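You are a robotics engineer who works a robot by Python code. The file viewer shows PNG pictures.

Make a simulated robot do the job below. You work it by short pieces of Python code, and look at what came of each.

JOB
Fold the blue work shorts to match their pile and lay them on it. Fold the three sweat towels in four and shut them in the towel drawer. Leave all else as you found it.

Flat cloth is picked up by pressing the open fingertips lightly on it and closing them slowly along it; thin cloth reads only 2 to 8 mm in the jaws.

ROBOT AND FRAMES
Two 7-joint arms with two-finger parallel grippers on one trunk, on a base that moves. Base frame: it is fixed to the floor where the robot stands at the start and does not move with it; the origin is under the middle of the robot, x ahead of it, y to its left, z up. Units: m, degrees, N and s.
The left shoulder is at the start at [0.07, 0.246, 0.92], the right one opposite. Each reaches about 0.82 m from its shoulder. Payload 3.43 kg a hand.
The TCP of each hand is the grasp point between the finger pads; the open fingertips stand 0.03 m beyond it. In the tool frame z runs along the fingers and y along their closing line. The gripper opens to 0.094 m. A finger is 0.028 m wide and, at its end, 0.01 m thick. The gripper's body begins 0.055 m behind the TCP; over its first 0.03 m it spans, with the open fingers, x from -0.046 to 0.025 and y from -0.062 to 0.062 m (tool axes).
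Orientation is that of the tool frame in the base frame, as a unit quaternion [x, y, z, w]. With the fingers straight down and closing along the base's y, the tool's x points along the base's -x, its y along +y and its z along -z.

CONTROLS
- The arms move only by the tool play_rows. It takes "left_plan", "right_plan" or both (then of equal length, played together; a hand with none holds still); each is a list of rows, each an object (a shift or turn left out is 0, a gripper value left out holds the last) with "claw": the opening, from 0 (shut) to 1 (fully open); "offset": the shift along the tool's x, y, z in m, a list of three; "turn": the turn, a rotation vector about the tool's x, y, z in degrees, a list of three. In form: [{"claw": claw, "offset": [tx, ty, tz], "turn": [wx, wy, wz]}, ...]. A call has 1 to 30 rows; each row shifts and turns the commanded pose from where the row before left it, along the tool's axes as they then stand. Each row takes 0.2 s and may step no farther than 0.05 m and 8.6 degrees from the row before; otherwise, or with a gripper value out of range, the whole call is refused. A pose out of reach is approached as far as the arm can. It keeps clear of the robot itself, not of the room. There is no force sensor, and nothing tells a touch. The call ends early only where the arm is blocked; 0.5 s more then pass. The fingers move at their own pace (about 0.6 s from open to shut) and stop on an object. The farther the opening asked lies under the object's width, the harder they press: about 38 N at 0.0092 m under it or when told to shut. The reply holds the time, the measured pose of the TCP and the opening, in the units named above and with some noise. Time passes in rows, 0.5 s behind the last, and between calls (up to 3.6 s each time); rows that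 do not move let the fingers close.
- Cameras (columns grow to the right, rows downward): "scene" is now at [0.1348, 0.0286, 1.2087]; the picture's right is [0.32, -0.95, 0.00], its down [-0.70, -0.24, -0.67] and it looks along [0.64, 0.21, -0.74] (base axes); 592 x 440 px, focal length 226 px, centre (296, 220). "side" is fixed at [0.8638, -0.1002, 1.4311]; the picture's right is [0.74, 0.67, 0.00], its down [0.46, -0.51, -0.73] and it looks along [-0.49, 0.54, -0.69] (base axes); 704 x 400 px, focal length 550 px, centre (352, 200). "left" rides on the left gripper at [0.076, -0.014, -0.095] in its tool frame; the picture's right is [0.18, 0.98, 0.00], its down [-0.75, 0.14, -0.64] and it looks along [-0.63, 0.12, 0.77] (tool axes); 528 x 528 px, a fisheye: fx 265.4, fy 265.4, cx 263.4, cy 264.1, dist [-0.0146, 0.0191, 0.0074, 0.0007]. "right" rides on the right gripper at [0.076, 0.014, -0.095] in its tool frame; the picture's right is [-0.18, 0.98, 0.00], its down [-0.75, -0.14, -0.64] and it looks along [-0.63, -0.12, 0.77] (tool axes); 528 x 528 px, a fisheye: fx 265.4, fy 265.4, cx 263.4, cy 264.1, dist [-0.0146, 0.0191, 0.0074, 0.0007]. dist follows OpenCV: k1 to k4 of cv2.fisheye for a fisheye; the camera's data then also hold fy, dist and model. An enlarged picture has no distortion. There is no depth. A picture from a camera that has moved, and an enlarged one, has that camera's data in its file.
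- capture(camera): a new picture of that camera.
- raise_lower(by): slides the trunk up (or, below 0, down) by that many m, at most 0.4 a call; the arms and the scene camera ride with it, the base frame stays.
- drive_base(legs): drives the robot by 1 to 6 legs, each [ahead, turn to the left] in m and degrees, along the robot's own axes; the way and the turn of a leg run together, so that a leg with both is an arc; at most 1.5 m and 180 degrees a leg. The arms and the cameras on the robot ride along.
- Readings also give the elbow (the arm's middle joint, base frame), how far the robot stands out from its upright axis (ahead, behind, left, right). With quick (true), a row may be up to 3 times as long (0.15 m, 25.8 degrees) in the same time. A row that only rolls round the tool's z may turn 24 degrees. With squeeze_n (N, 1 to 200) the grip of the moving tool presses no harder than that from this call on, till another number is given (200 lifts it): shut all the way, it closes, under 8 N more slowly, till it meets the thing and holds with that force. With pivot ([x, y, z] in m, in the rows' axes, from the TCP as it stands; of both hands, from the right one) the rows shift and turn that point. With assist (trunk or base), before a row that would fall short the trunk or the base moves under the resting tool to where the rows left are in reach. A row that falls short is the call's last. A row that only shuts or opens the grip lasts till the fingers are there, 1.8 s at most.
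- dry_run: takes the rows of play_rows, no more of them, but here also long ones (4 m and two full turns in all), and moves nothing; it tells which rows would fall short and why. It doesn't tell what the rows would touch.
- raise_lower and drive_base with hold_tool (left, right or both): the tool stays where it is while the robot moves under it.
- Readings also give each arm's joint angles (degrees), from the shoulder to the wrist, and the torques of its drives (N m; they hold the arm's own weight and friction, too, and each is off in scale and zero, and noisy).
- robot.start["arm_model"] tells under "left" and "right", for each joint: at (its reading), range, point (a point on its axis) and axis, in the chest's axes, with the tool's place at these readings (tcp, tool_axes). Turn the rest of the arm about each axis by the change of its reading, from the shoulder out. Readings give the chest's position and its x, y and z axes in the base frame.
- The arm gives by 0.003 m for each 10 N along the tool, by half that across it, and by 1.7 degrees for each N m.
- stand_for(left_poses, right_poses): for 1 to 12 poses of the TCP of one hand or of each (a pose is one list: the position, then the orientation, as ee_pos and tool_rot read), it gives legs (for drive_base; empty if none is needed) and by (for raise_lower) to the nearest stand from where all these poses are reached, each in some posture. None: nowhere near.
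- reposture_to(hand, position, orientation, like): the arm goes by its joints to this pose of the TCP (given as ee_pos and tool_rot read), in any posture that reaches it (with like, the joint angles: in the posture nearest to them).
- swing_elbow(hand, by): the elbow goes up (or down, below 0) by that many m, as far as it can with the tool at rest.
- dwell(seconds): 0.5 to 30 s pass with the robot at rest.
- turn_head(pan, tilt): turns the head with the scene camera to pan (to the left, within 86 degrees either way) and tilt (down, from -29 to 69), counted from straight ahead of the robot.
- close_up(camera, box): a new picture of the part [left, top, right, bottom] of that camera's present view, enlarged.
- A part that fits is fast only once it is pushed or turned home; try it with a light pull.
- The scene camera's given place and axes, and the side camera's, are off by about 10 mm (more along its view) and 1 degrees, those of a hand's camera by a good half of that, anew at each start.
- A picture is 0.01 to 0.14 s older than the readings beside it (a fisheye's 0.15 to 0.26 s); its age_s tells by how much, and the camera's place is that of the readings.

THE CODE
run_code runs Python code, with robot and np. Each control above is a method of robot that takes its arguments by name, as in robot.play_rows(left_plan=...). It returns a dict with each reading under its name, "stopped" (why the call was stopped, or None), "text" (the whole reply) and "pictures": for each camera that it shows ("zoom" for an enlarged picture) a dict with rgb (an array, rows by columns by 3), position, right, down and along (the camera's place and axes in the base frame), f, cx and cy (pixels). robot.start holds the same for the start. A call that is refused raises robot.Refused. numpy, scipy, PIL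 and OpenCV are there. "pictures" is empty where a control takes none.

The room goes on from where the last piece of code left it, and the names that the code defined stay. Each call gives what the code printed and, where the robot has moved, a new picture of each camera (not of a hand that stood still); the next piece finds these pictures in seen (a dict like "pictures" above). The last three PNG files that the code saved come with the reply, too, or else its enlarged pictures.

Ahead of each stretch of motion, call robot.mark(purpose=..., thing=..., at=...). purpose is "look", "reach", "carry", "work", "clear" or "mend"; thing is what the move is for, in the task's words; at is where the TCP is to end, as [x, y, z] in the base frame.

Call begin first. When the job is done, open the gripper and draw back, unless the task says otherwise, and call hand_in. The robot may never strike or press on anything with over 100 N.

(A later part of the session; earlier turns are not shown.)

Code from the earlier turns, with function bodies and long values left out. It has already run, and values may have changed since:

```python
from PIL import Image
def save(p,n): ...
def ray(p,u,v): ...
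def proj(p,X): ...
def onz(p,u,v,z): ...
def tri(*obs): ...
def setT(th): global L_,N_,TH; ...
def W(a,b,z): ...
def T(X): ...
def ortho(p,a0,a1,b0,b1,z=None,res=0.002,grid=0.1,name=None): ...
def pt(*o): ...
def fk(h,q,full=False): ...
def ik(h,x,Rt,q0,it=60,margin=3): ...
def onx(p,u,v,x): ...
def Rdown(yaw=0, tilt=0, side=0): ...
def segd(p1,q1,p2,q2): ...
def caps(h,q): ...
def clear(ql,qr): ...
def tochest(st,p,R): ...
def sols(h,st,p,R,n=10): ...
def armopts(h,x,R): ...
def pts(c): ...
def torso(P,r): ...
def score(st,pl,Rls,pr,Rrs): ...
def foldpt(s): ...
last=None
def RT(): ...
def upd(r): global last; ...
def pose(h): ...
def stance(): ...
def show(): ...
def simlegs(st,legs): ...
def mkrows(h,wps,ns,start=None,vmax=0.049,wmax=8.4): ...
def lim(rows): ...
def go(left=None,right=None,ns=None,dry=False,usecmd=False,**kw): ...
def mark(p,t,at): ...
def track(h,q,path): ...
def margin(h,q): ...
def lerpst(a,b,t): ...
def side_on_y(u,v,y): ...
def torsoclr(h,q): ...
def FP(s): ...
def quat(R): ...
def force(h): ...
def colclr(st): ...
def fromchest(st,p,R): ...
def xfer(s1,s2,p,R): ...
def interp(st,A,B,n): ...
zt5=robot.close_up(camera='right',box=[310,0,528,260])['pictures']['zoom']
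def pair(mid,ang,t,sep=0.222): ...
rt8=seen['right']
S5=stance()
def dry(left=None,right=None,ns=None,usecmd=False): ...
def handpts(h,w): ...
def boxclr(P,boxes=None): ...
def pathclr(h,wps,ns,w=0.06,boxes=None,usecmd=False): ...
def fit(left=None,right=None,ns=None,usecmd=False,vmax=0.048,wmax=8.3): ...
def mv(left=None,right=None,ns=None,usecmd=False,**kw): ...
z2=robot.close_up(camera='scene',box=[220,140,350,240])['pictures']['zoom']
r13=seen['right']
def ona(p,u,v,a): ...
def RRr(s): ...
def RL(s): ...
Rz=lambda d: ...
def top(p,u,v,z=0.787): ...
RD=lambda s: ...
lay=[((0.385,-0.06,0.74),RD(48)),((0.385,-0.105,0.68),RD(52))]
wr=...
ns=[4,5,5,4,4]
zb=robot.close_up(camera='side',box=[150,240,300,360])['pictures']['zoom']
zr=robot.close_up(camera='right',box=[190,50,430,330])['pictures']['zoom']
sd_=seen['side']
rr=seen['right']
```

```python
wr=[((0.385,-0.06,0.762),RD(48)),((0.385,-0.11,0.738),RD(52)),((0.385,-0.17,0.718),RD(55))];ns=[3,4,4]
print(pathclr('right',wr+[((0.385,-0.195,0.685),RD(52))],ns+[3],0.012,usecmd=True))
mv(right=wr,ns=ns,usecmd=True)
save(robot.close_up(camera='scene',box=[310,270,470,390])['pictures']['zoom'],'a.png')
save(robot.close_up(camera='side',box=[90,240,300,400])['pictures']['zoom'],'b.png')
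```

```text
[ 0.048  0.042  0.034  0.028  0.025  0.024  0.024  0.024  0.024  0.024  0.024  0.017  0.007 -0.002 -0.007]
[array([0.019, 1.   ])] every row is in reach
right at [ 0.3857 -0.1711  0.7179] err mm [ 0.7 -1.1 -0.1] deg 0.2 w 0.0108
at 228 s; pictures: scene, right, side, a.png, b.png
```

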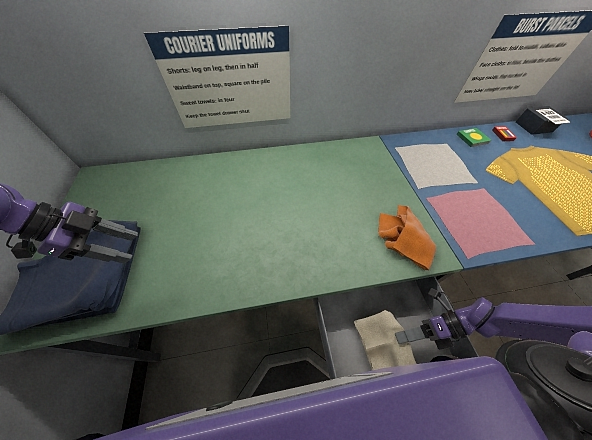

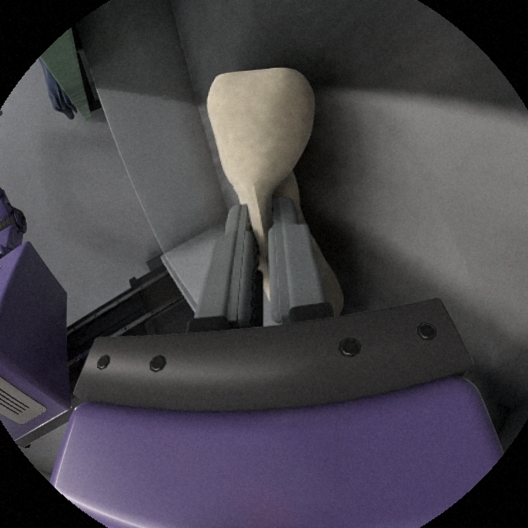

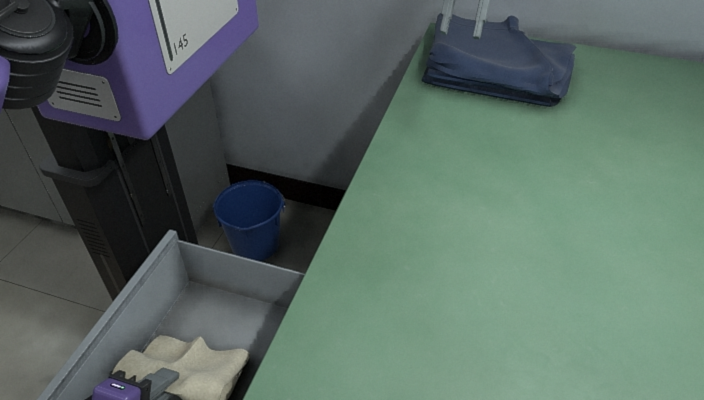

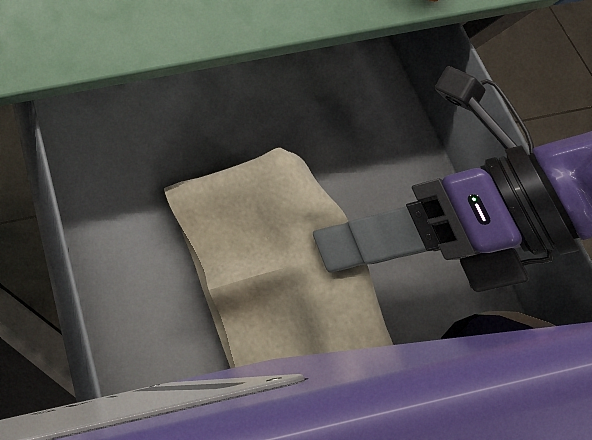

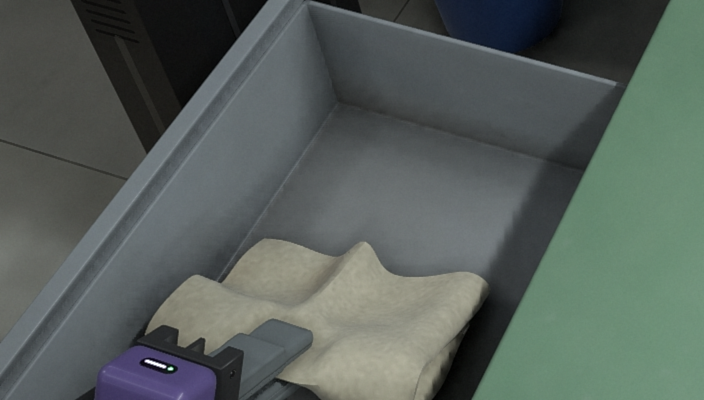

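```python
wr=[((0.385,-0.18,0.682),RD(40))]
print(pathclr('right',wr,[4],0.012,usecmd=True))
mv(right=wr,ns=[4],usecmd=True)
mark('clear','beige sweat towel',(0.39,-0.22,0.80))
wr=[((0.385,-0.18,0.683),RD(38),0.36),((0.385,-0.198,0.715),RD(30)),((0.39,-0.22,0.80),RD(28),0.45)]
c=pathclr('right',wr,[2,3,3],0.035,usecmd=True);print(c);assert c.min()>0.004
mv(right=wr,ns=[2,3,3],usecmd=True);show()
save(robot.close_up(camera='scene',box=[310,270,470,390])['pictures']['zoom'],'a.png')
save(robot.close_up(camera='side',box=[90,240,300,400])['pictures']['zoom'],'b.png')
```

```text
[0.017 0.016 0.015 0.014 0.014]
[array([0.011, 3.75 ])] every row is in reach
right at [ 0.3851 -0.18    0.682 ] err mm [ 0.1 -0.   0. ] deg 0.4 w 0.0108
[0.009 0.01  0.01  0.015 0.018 0.023 0.029 0.054 0.076]
[array([0.036, 2.667])] every row is in reach
right at [ 0.3896 -0.2211  0.7992] err mm [-0.4 -1.1 -0.8] deg 0.2 w 0.0421
t 232.0 stance (np.float64(0.2046), np.float64(0.1764), np.float64(-0.2), 1.161) out [0.51, 0.27, 0.6, 0.58]
left [0.6499 0.4993 0.9906] z-axis [-0.   -0.57 -0.82] y-axis [ 1. -0. -0.] w 0.0473 q [101.4, 84.7, 75.7, 107.6, -30.7, -88.9, -46.5] elbow [0.33 0.71 1.16]
right [ 0.3896 -0.2211  0.7992] z-axis [ 0.    0.47 -0.88] y-axis [-0.   -0.88 -0.47] w 0.0421 q [43.9, 118.5, 80.3, 127.7, 107.5, 44.8, -33.3] elbow [ 0.19 -0.34  1.24]
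at 232 s; pictures: scene, right, side, a.png, b.png
```

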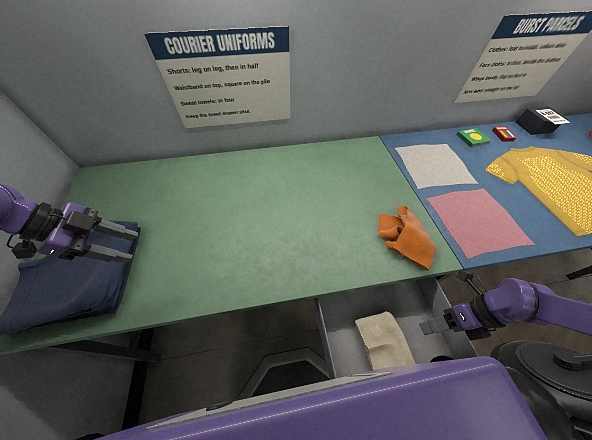

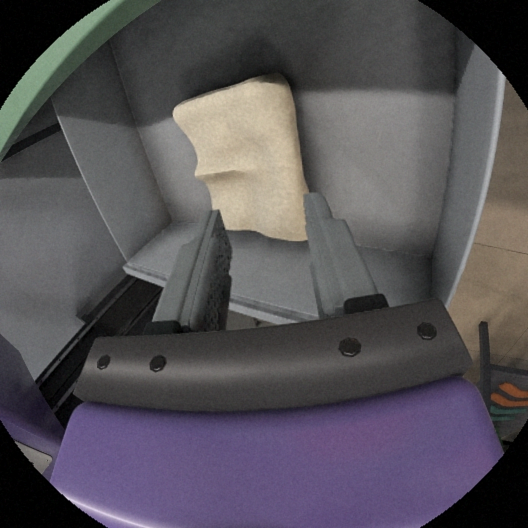

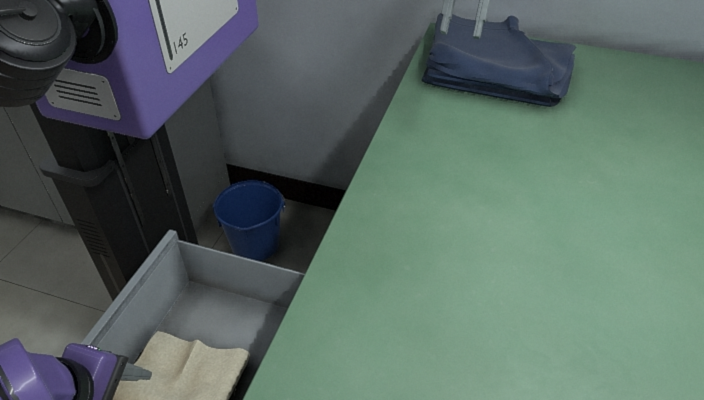

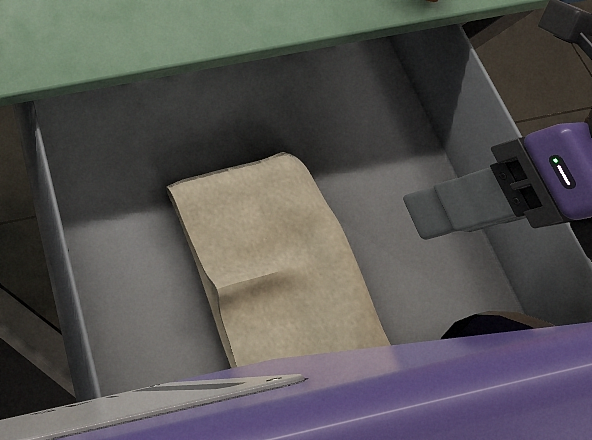

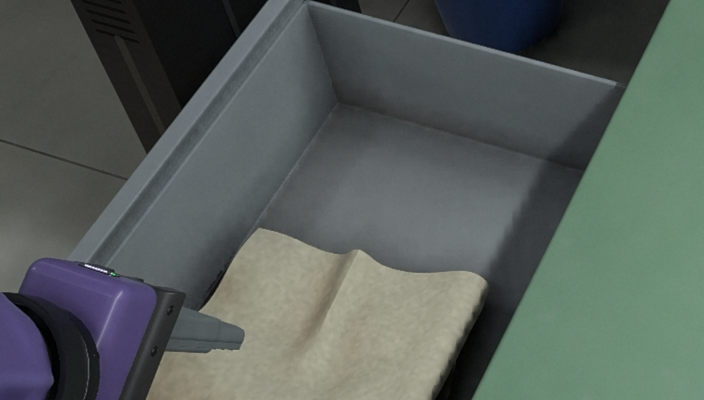

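```python
ortho(seen['right'],0.24,0.56,-0.34,0.1,z=0.65,res=0.0007,grid=0.05,name='a.png')
zz=robot.close_up(camera='scene',box=[345,300,425,380])['pictures']['zoom'];Image.fromarray((255*(zz['rgb']/255.)**0.7).astype(np.uint8)).save('b.png')
zo=robot.close_up(camera='scene',box=[365,195,450,278])['pictures']['zoom'];save(zo,'c.png')
```

```text
at 232 s; pictures: a.png, b.png, c.png
```

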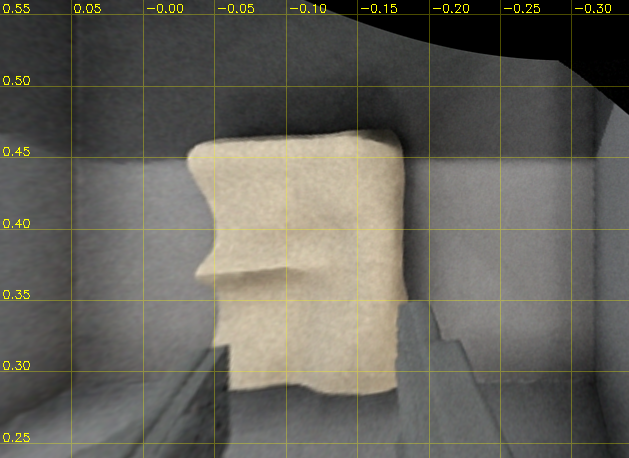

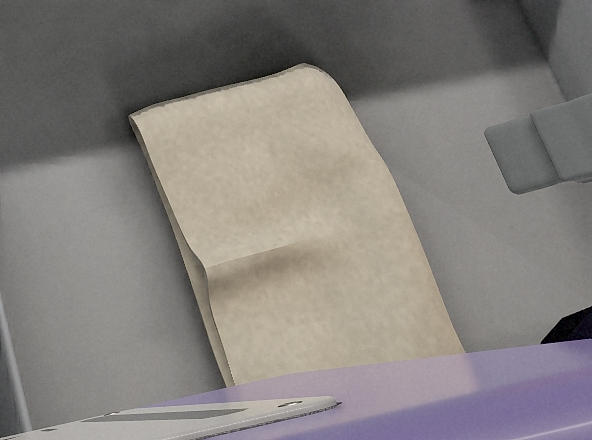

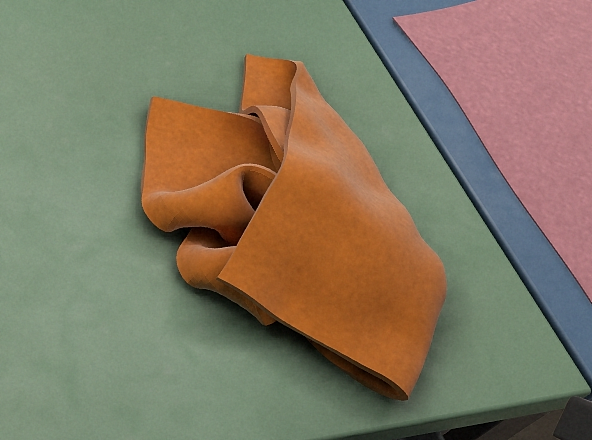

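```python
rr=seen['right'];zs_=robot.close_up(camera='side',box=[90,240,300,400])['pictures']['zoom']
print('far-left',pt((zz,130,114),(rr,174,110),(zs_,486,279)),'ridge',pt((zz,205,266),(rr,195,176),(zs_,358,250)),'near-left',pt((rr,226,230),(zs_,260,228)))
print('C',pt((zo,152,97),(r13,387,178),(rt8,445,178),(zt5,163,392)),'A',pt((zo,218,276),(zt5,133,489),(z2,346,357)))
ortho(zo,0.5,0.85,-0.38,-0.1,z=0.79,res=0.0006,grid=0.02,name='a.png')
zq=robot.close_up(camera='right',box=[160,55,330,255])['pictures']['zoom'];Image.fromarray((255*(zq['rgb']/255.)**0.7).astype(np.uint8)).save('b.png')
```

```text
far-left (array([ 0.4511, -0.05  ,  0.6631]), [0.0024, 0.0049, 0.0056]) ridge (array([ 0.37  , -0.0617,  0.6729]), [0.0015, 0.0064, 0.0066]) near-left (array([ 0.2783, -0.0536,  0.642 ]), [0.0013, 0.0013])
C (array([ 0.7602, -0.2199,  0.7917]), [0.0026, 0.001, 0.0013, 0.0023]) A (array([ 0.6182, -0.1934,  0.8094]), [0.0035, 0.0039, 0.0057])
at 232 s; pictures: a.png, b.png
```

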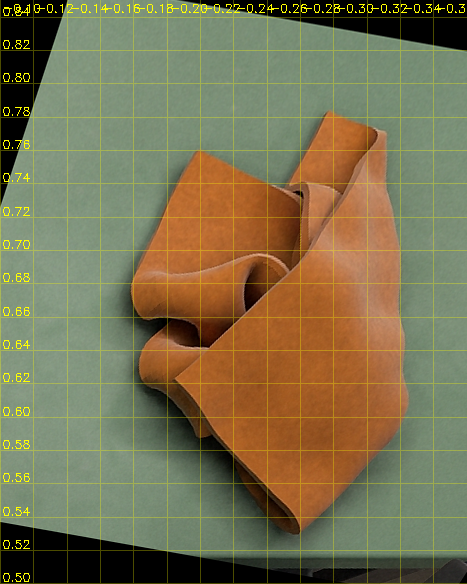

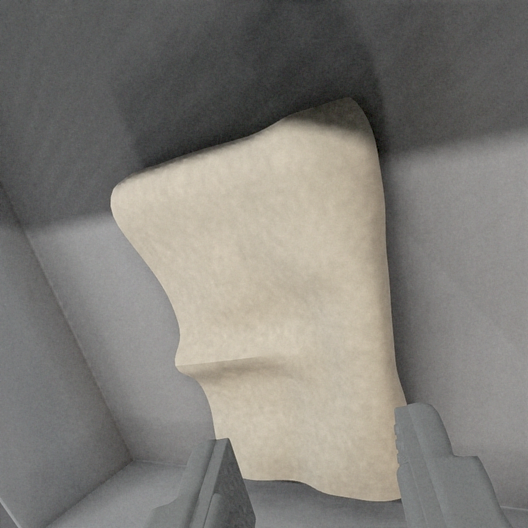

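```python
C=np.array([0.760,-0.218,0]);u=np.array([0.93,0.36,0]);u/=np.linalg.norm(u)
mark('reach','orange sweat towel',(0.754,-0.22,0.81))
wr=[((0.44,-0.28,0.885),Rdown(-165,0,-22)),((0.62,-0.26,0.92),Rdown(-115,0,0)),((0.752,-0.22,0.885),Rdown(-69),0.44)];ns=[4,7,6]
print(pathclr('right',wr,ns,0.045,usecmd=True))
mv(right=wr,ns=ns,usecmd=True);show()
r14=robot.capture(camera='right')['pictures']['right']
ortho(r14,0.66,0.84,-0.34,-0.14,z=0.79,res=0.0004,grid=0.02,name='a.png');
```

```text
[0.071 0.072 0.073 0.086 0.085 0.081 0.084 0.09  0.097 0.103 0.107 0.11  0.108 0.102 0.094 0.086 0.079 0.075]
[array([0.035, 7.763])] every row is in reach
right at [ 0.7521 -0.2206  0.8842] err mm [ 0.1 -0.6 -0.8] deg 0.3 w 0.0421
t 235.9 stance (np.float64(0.2046), np.float64(0.1764), np.float64(-0.2), 1.16) out [0.6, 0.27, 0.6, 0.55]
left [0.6499 0.4995 0.9905] z-axis [-0.   -0.57 -0.82] y-axis [ 1. -0. -0.] w 0.0473 q [101.5, 84.7, 75.7, 107.6, -30.6, -89.1, -46.4] elbow [0.33 0.71 1.16]
right [ 0.7521 -0.2206  0.8842] z-axis [-0.  0. -1.] y-axis [ 0.93  0.36 -0.  ] w 0.0421 q [61.1, 60.1, 115.8, 82.6, 42.0, 107.5, -126.0] elbow [ 0.43 -0.31  1.09]
at 236 s; pictures: scene, right, side, a.png
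```

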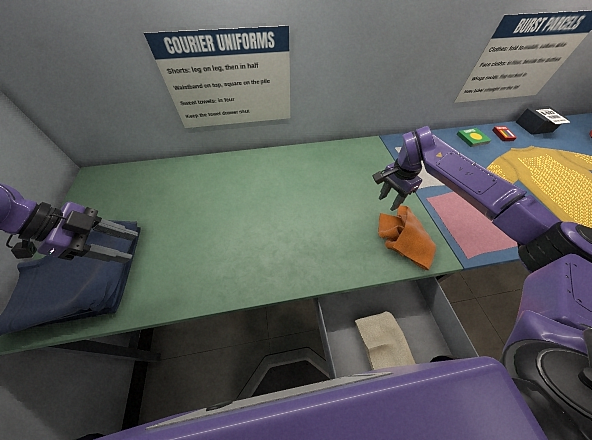

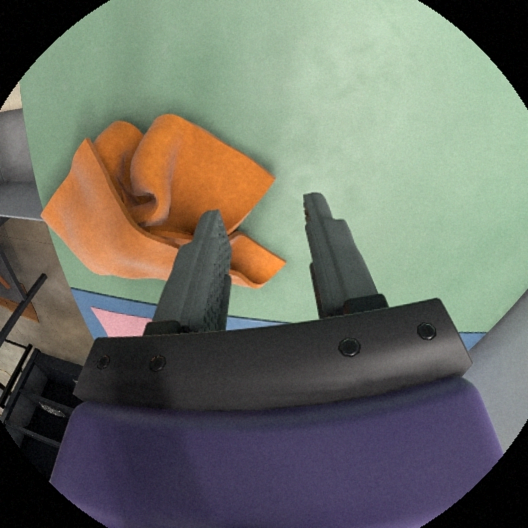

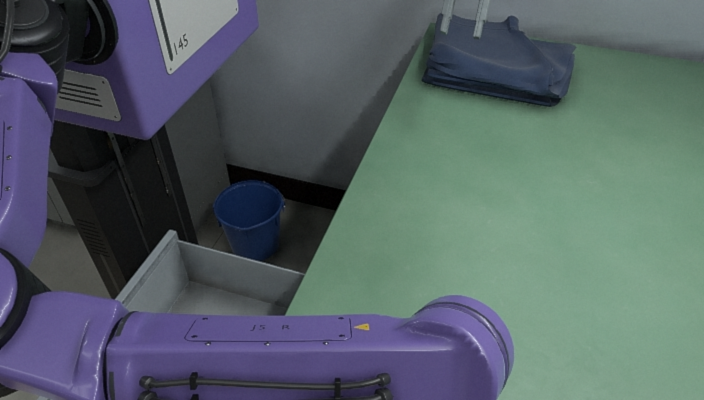

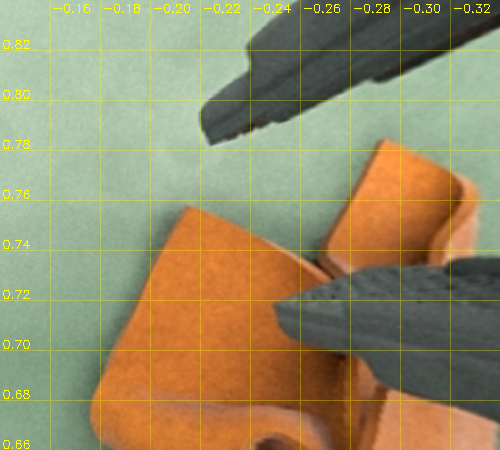

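```python
C=np.array([0.758,-0.216,0])
mv(right=[(C-0.006*u+[0,0,0.83],),(C-0.006*u+[0,0,0.8115],)],ns=[3,2])
mark('work','orange sweat towel',(0.735,-0.22,0.87))
mv(right=[(C-0.024*u+[0,0,0.812],None,0.0),(None,None,0.0)],ns=[7,2],usecmd=True,squeeze_n=20)
mv(right=[(C-0.03*u+[0,0,0.865],)],ns=[3],usecmd=True)
save(robot.close_up(camera='right',box=[150,100,330,280])['pictures']['zoom'],'a.png')
save(robot.close_up(camera='scene',box=[355,180,450,275])['pictures']['zoom'],'b.png')
```

```text
[array([0.021, 0.   ])] every row is in reach
right at [ 0.7527 -0.2178  0.8135] err mm [0.3 0.3 2. ] deg 0.3 w 0.0421
[array([0.004, 0.   ])] every row is in reach
right at [ 0.7359 -0.224   0.8139] err mm [0.3 0.7 1.9] deg 0.5 w 0.0022
[array([0.022, 0.   ])] every row is in reach
right at [ 0.7293 -0.2263  0.8653] err mm [-0.8  0.5  0.3] deg 0.5 w 0.0019
at 241 s; pictures: scene, right, side, a.png, b.png
```

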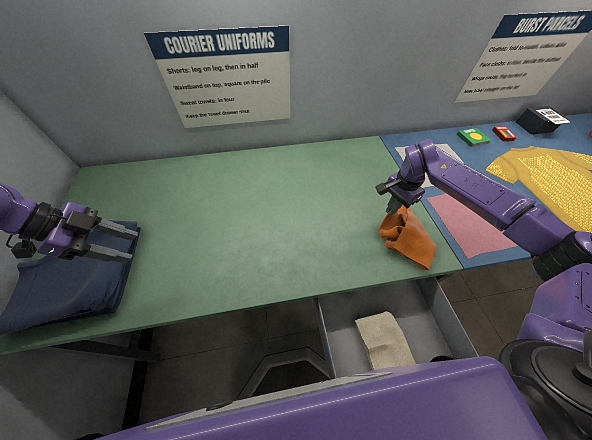

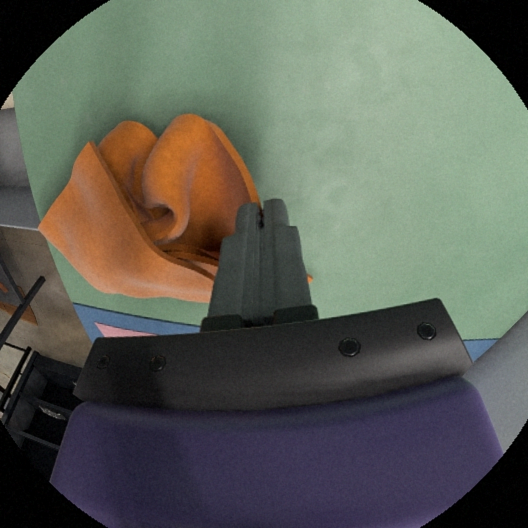

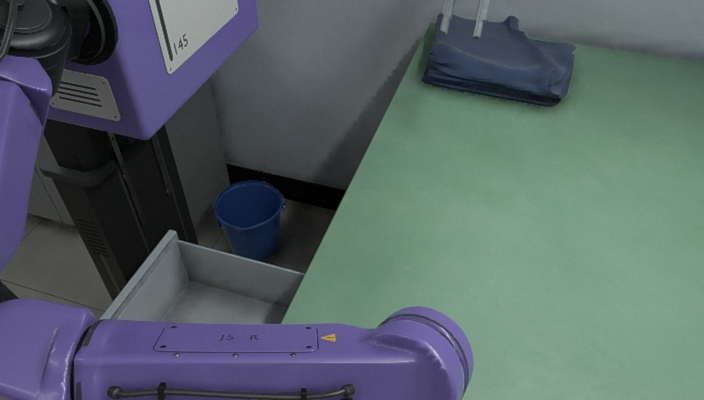

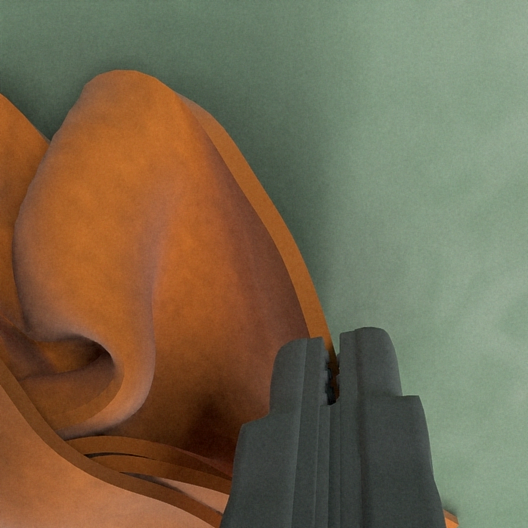

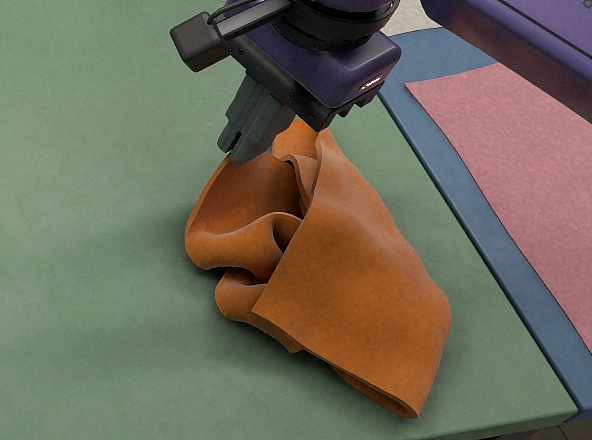

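```python
mark('work','orange sweat towel',(0.70,0.12,1.245))
mv(right=[((0.72,-0.13,1.06),Rdown(-75)),((0.70,0.12,1.245),Rdown(-90))],ns=[7,9],usecmd=True);show()
za=robot.close_up(camera='right',box=[165,45,365,245])['pictures']['zoom'];save(za,'a.png')
zb=robot.close_up(camera='side',box=[330,0,640,320])['pictures']['zoom'];save(zb,'b.png')
zc=robot.close_up(camera='scene',box=[170,90,390,280])['pictures']['zoom'];save(zc,'c.png')
```

```text
[array([0.042, 1.667])] every row is in reach
right at [0.7003 0.121  1.2448] err mm [ 0.3  1.  -0.2] deg 0.4 w 0.0019
t 244.6 stance (np.float64(0.2046), np.float64(0.1764), np.float64(-0.2), 1.1597) out [0.54, 0.27, 0.6, 0.38]
left [0.6502 0.4992 0.9908] z-axis [-0.   -0.57 -0.82] y-axis [ 1. -0. -0.] w 0.0473 q [101.6, 84.6, 75.8, 107.6, -30.5, -89.2, -46.3] elbow [0.33 0.71 1.16]
right [0.7003 0.121  1.2448] z-axis [ 0.01  0.   -1.  ] y-axis [ 1.   -0.    0.01] w 0.0019 q [118.1, 18.1, 97.2, 72.2, 52.6, 147.0, -89.0] elbow [ 0.52 -0.13  1.3 ]
at 247 s; pictures: scene, right, side, a.png, b.png, c.png
```

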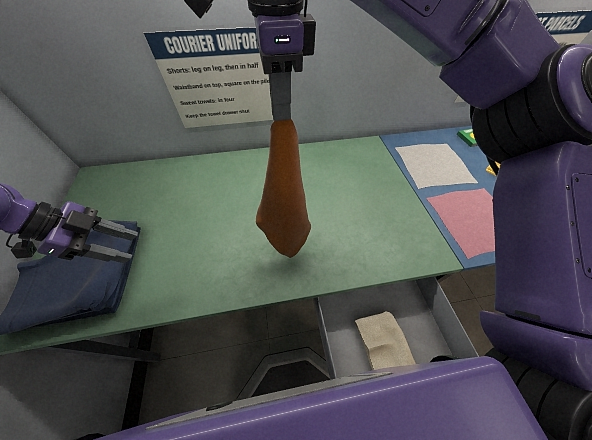

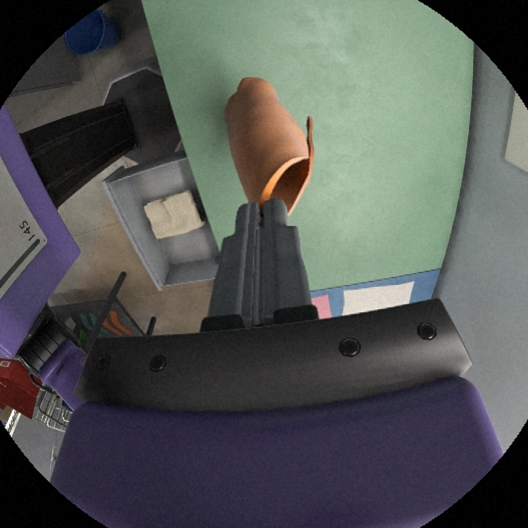

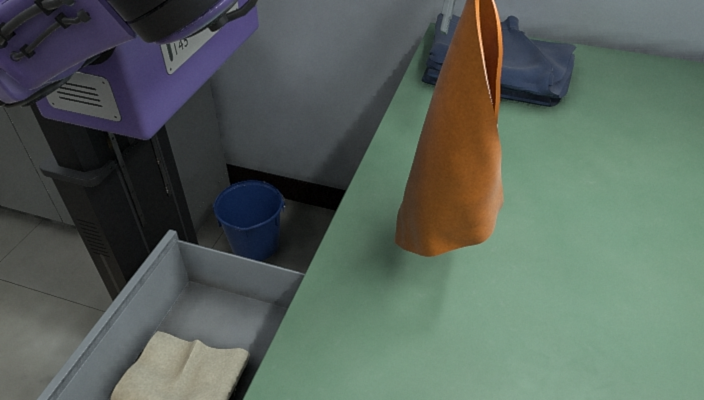

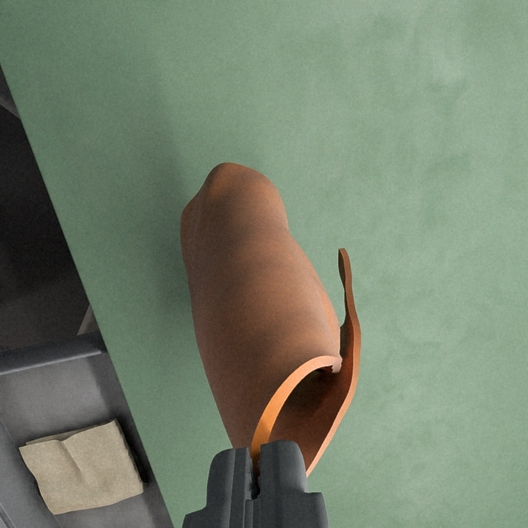

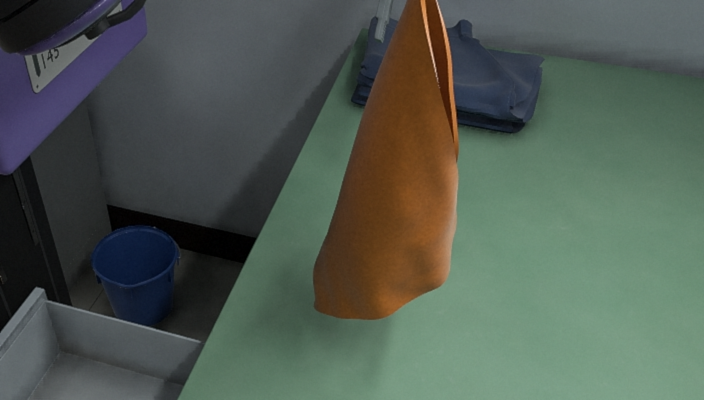

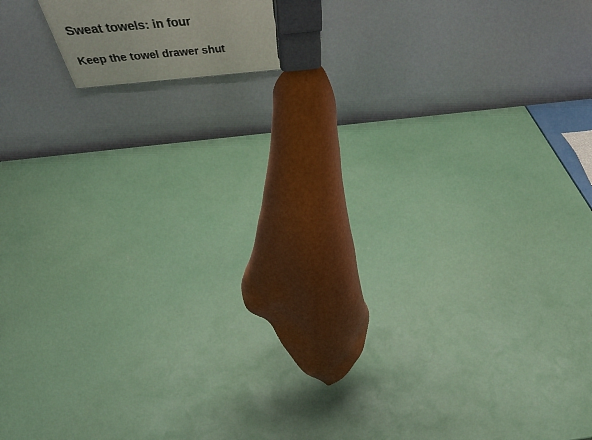

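```python
for z in (0.9,0.95,1.0): print(T(onz(za,342,248,z)))
mark('reach','orange sweat towel',(0.74,0.19,0.98))
Rl=Rdown(-72,68);print(Rl[:,2])
mv(left=[((0.705,0.32,1.0),Rl,0.6)],right=[((0.70,0.12,1.245),Rdown(-62))],ns=[7]);show()
za=robot.close_up(camera='right',box=[185,45,385,245])['pictures']['zoom'];save(za,'a.png')
zb=robot.close_up(camera='left',box=[120,30,420,330])['pictures']['zoom'];save(zb,'b.png')
zc=robot.close_up(camera='scene',box=[170,110,370,280])['pictures']['zoom'];save(zc,'c.png')
```

```text
[0.7668 0.1329 0.9   ]
[0.7607 0.1403 0.95  ]
[0.7545 0.1477 1.    ]
[ 0.2865 -0.8818 -0.3746]
[array([0.034, 5.389]), array([0.   , 4.017])] every row is in reach
left at [0.7056 0.3202 1.    ] err mm [ 0.6  0.2 -0. ] deg 0.4 w 0.0567
right at [0.7006 0.12   1.2447] err mm [ 0.6 -0.  -0.3] deg 0.3 w 0.0019
t 250.1 stance (np.float64(0.2046), np.float64(0.1764), np.float64(-0.2), 1.1597) out [0.55, 0.27, 0.58, 0.38]
left [0.7056 0.3202 1.    ] z-axis [ 0.28 -0.88 -0.37] y-axis [ 0.95  0.31 -0.01] w 0.0567 q [88.9, 71.3, 76.4, 113.9, -19.0, -33.4, -68.9] elbow [0.39 0.69 1.15]
right [0.7006 0.12   1.2447] z-axis [-0. -0. -1.] y-axis [ 0.89  0.47 -0.  ] w 0.0019 q [120.7, 18.4, 93.2, 71.9, 58.8, 143.2, -115.0] elbow [ 0.52 -0.13  1.31]
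at 252 s; pictures: scene, right, left, side, a.png, b.png, c.png
```

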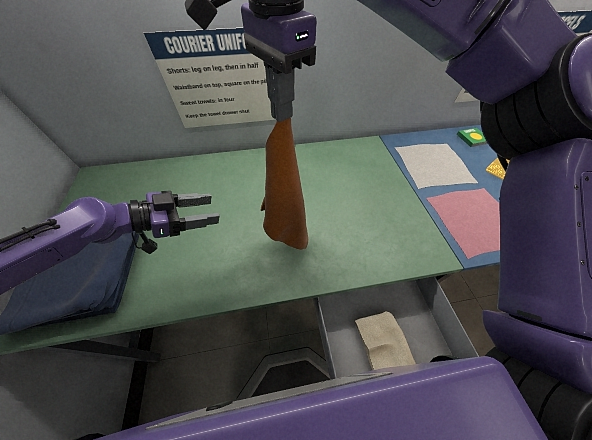

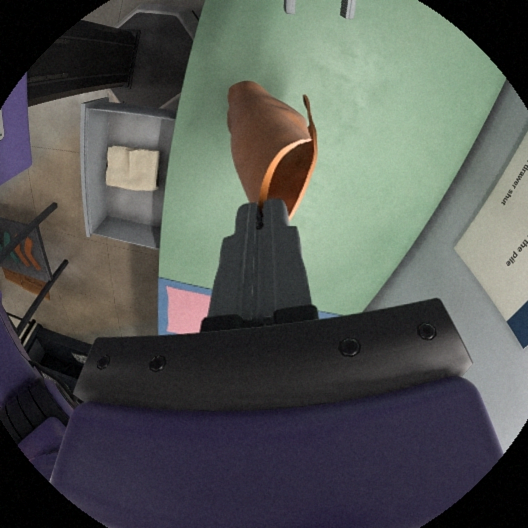

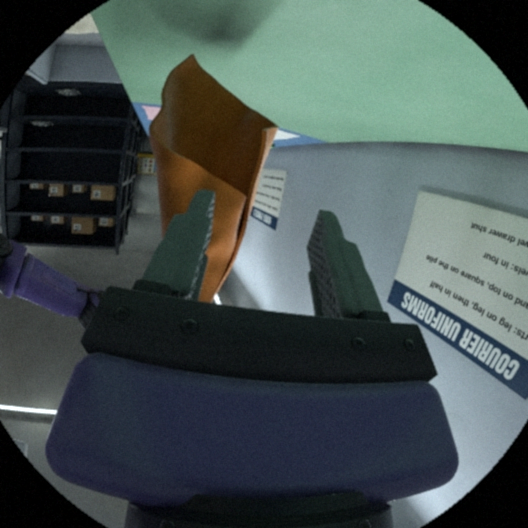

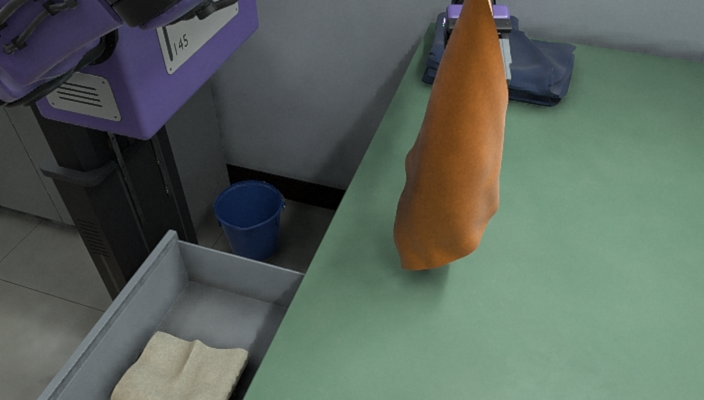

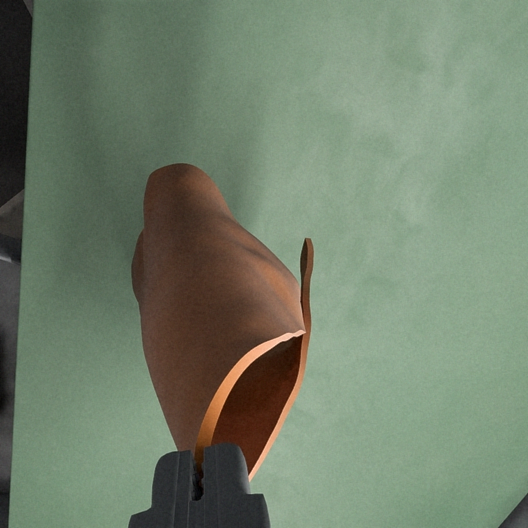

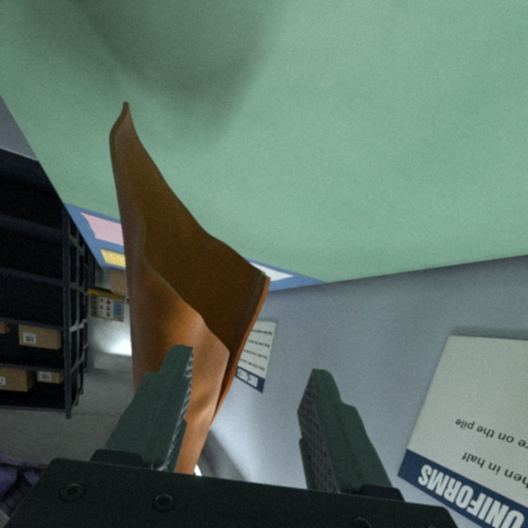

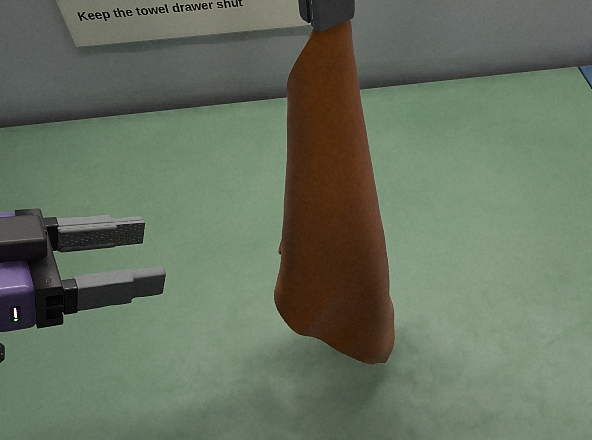

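```python
print(pt((za,308,238),(zb,269,279),(zc,279,253)),'inner',pt((za,303,333),(zb,229,354)))
za=robot.close_up(camera='right',box=[185,45,385,245])['pictures']['zoom'];save(za,'a.png')
zb=robot.close_up(camera='left',box=[120,30,420,330])['pictures']['zoom'];save(zb,'b.png')
zc=robot.close_up(camera='scene',box=[170,110,370,280])['pictures']['zoom'];save(zc,'c.png')
```

```text
(array([0.7608, 0.1829, 0.916 ]), [0.0047, 0.0033, 0.0059]) inner (array([0.7628, 0.1288, 0.9869]), [0.0051, 0.0051])
at 252 s; pictures: a.png, b.png, c.png
```

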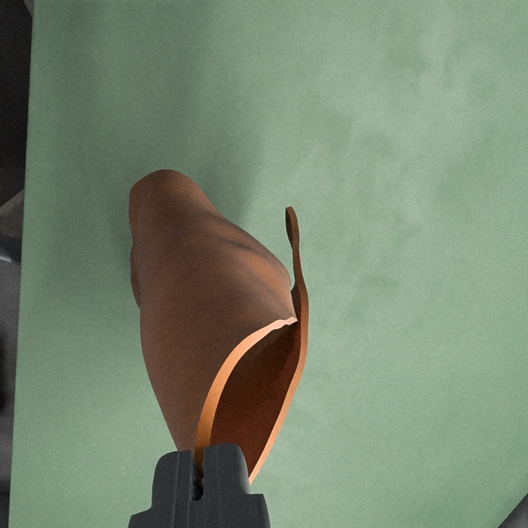

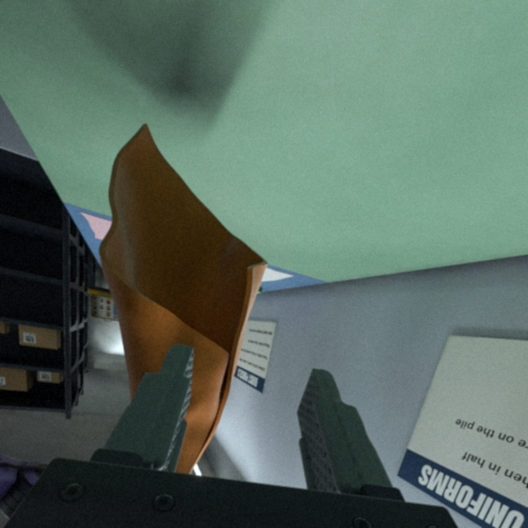

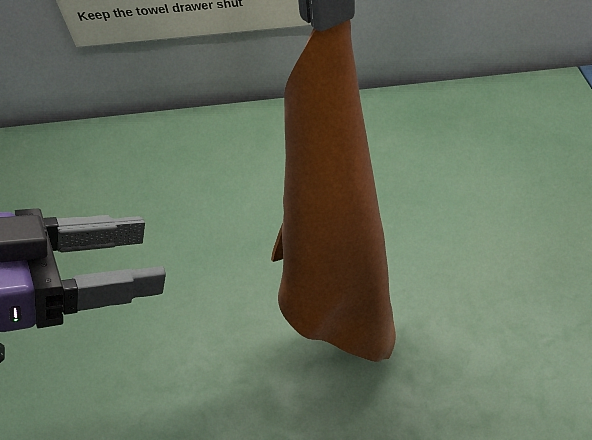

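```python
c,e=pt((za,290,207),(zb,264,264),(zc,272,261));print(c,e)
tcp=np.array([0.752,0.188,0.929])
mv(left=[(tcp-0.05*Rl[:,2],Rl,0.6),(tcp,),(None,None,0.0),(None,)],ns=[4,3,4,1],squeeze_n=15)
save(robot.close_up(camera='scene',box=[170,110,370,280])['pictures']['zoom'],'c.png')
save(robot.close_up(camera='right',box=[185,25,385,225])['pictures']['zoom'],'a.png')
```

```text
[0.7474 0.1944 0.9117] [0.0056, 0.0044, 0.0016]
[array([0.031, 0.102])] every row is in reach
left at [0.7519 0.1886 0.9281] err mm [-0.1  0.6 -0.9] deg 0.2 w 0.0
at 258 s; pictures: scene, left, side, c.png, a.png
```

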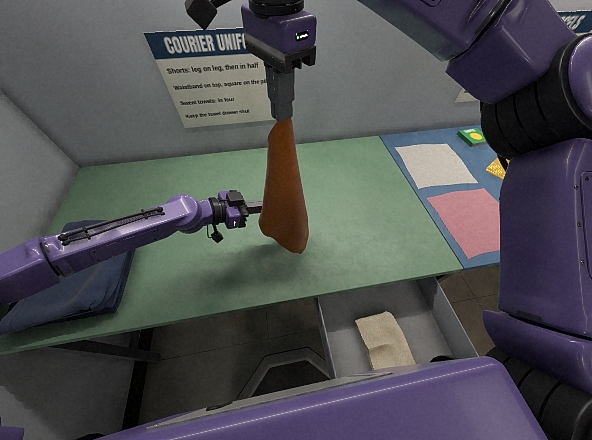

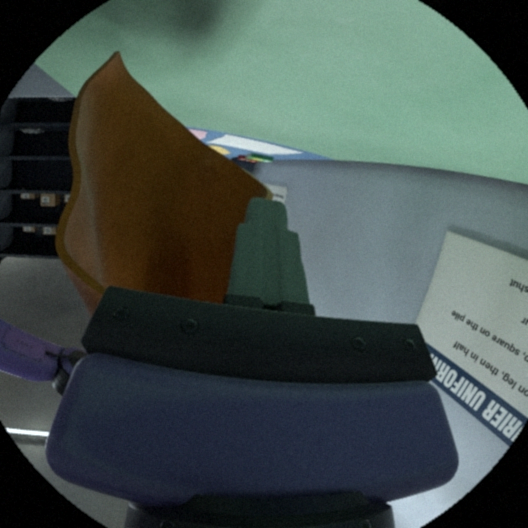

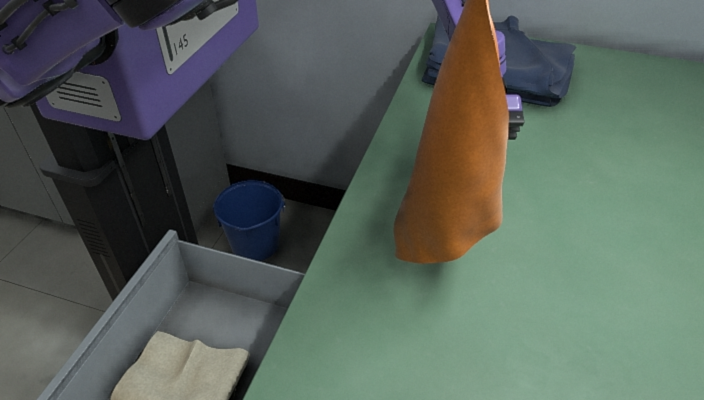

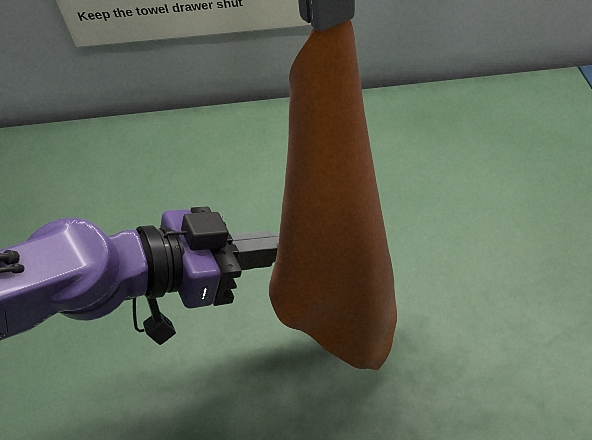

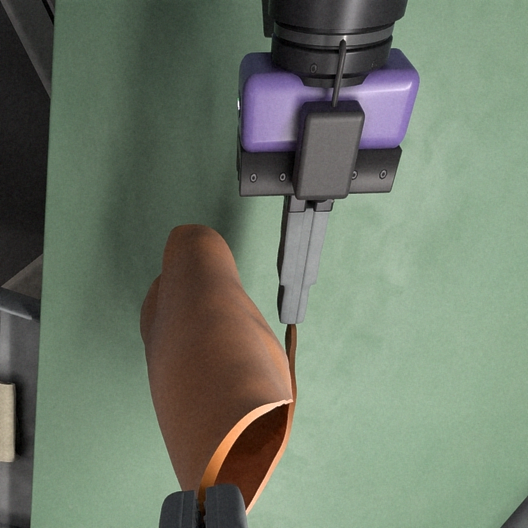

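```python
mark('mend','orange sweat towel',(0.755,0.175,0.925))
mv(left=[(None,None,0.55),(None,)],ns=[2,1],usecmd=True)
za=robot.close_up(camera='right',box=[185,25,385,225])['pictures']['zoom'];save(za,'a.png')
zb=robot.close_up(camera='left',box=[150,90,390,330])['pictures']['zoom'];save(zb,'b.png')
```

```text
[array([0., 0.])] every row is in reach
left at [0.752  0.1879 0.9287] err mm [-0.  -0.1 -0.3] deg 0.4 w 0.0521
at 260 s; pictures: scene, left, side, a.png, b.png
```

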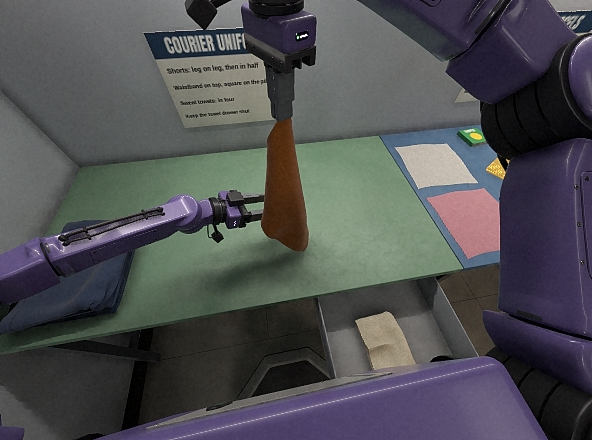

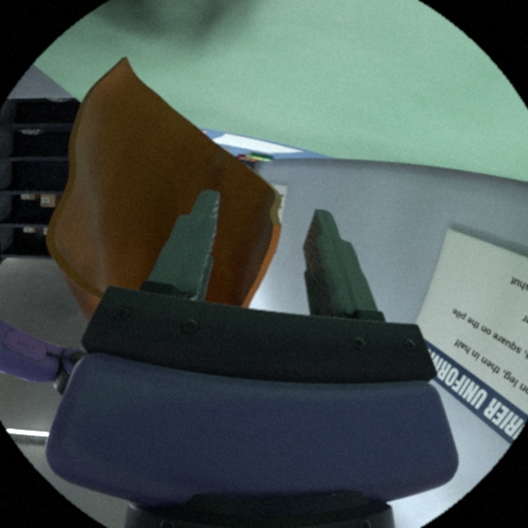

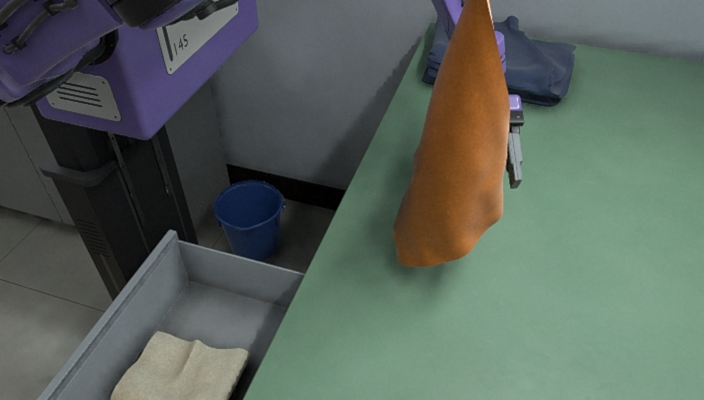

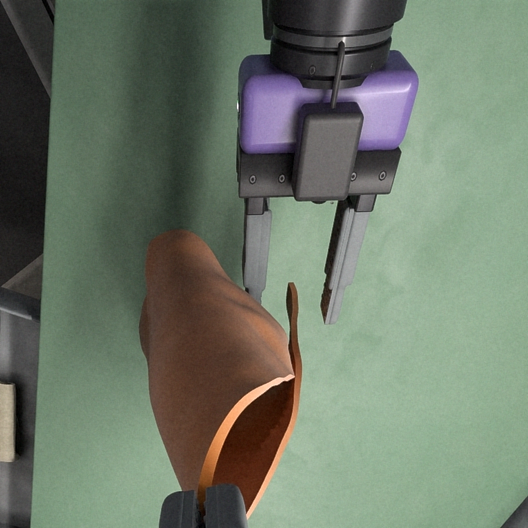

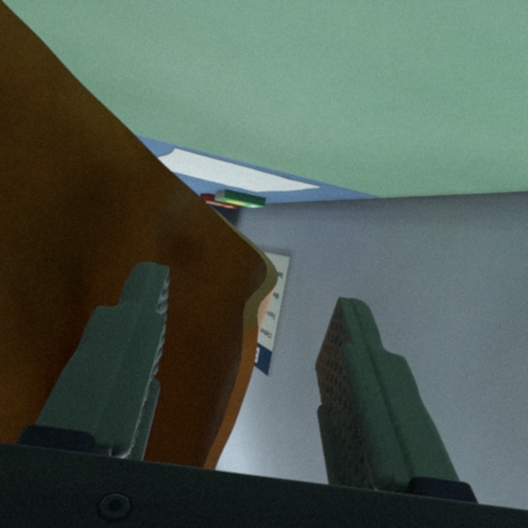

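```python
tcp=np.array([0.757,0.176,0.927])
mv(left=[(tcp,),(None,None,0.0),(None,)],ns=[2,2,2],usecmd=True,squeeze_n=15)
za=robot.close_up(camera='right',box=[185,25,385,225])['pictures']['zoom'];save(za,'a.png')
zb=robot.close_up(camera='left',box=[150,90,390,330])['pictures']['zoom'];save(zb,'b.png')
```

```text
[array([0.007, 0.   ])] every row is in reach
left at [0.7572 0.1757 0.9263] err mm [ 0.2 -0.3 -0.7] deg 0.3 w 0.003
at 265 s; pictures: scene, left, side, a.png, b.png
```

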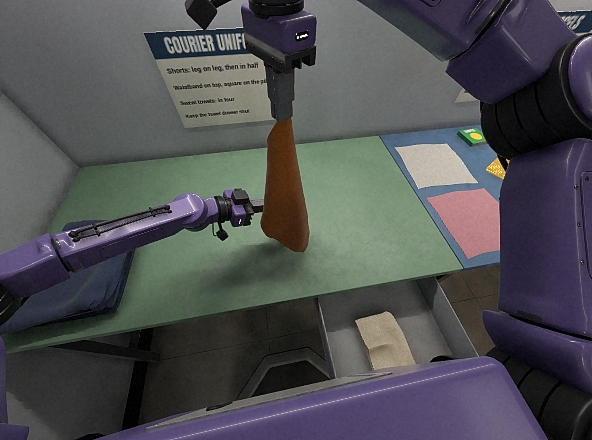

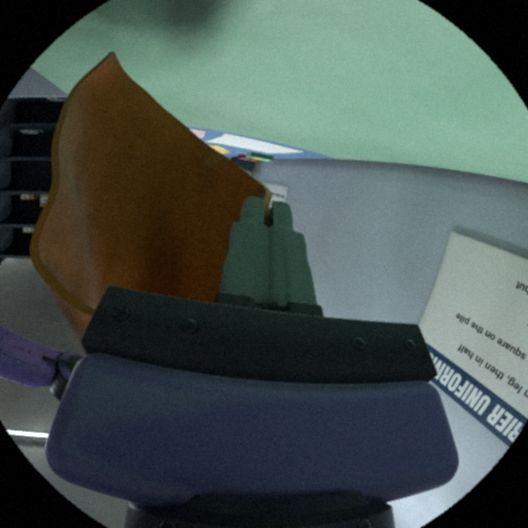

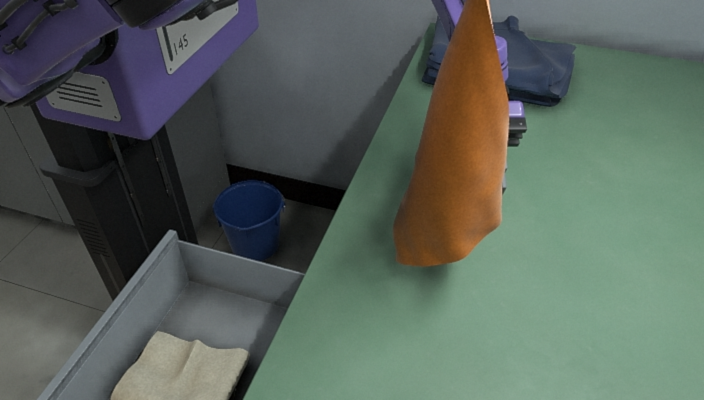

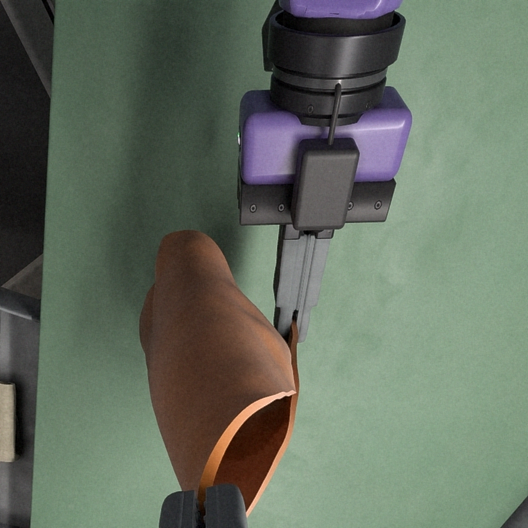

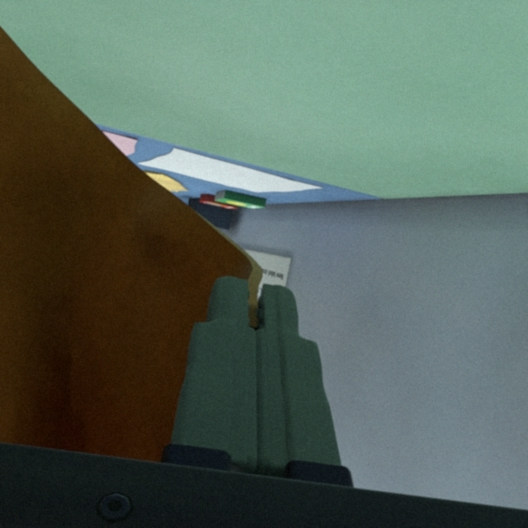

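```python
for yaw,side in ((-15,45),(0,45),(10,50),(0,60),(20,60)):
    R1=Rdown(yaw,0,side)
    keys=[pose('right'),((0.72,0.04,1.19),Rdown(-35,0,25)),((0.745,0.005,1.10),R1),((0.53,0.005,0.93),R1),((0.63,0.005,0.92),R1),((0.72,0.0,0.83),R1)]
    path=sum([interp(S5,keys[i],keys[i+1],4) for i in range(5)],[])
    tr=track('right',last['right_joint angles'],path)
    print(yaw,side,[ (tr[i][0].round(0)[[0,1,3,4,5,6]].tolist(),round(tr[i][1],3)) for i in (7,11,19)])
```

```text
-15 45 [([73.0, 57.0, 100.0, 85.0, 86.0, -150.0], np.float64(0.0)), ([40.0, 90.0, 137.0, 100.0, 46.0, -153.0], np.float64(0.028)), ([44.0, 57.0, 97.0, 88.0, 55.0, -161.0], np.float64(0.0))]
0 45 [([87.0, 60.0, 99.0, 98.0, 82.0, -157.0], np.float64(0.038)), ([64.0, 90.0, 138.0, 99.0, 54.0, -164.0], np.float64(0.0)), ([58.0, 57.0, 95.0, 92.0, 59.0, -169.0], np.float64(0.027))]
10 50 [([85.0, 56.0, 95.0, 100.0, 88.0, -167.0], np.float64(0.044)), ([19.0, 82.0, 136.0, 94.0, 64.0, -167.0], np.float64(0.025)), ([60.0, 59.0, 96.0, 93.0, 58.0, -167.0], np.float64(0.069))]
0 60 [([64.0, 57.0, 100.0, 97.0, 81.0, -158.0], np.float64(0.038)), ([17.0, 89.0, 140.0, 102.0, 43.0, -158.0], np.float64(0.044)), ([56.0, 60.0, 102.0, 97.0, 44.0, -158.0], np.float64(0.074))]
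20 60 [([86.0, 59.0, 101.0, 107.0, 77.0, -157.0], np.float64(0.106)), ([25.0, 78.0, 138.0, 88.0, 65.0, -157.0], np.float64(0.087)), ([51.0, 57.0, 104.0, 80.0, 58.0, -157.0], np.float64(0.128))]
at 265 s; pictures: none, as the robot has not moved
```

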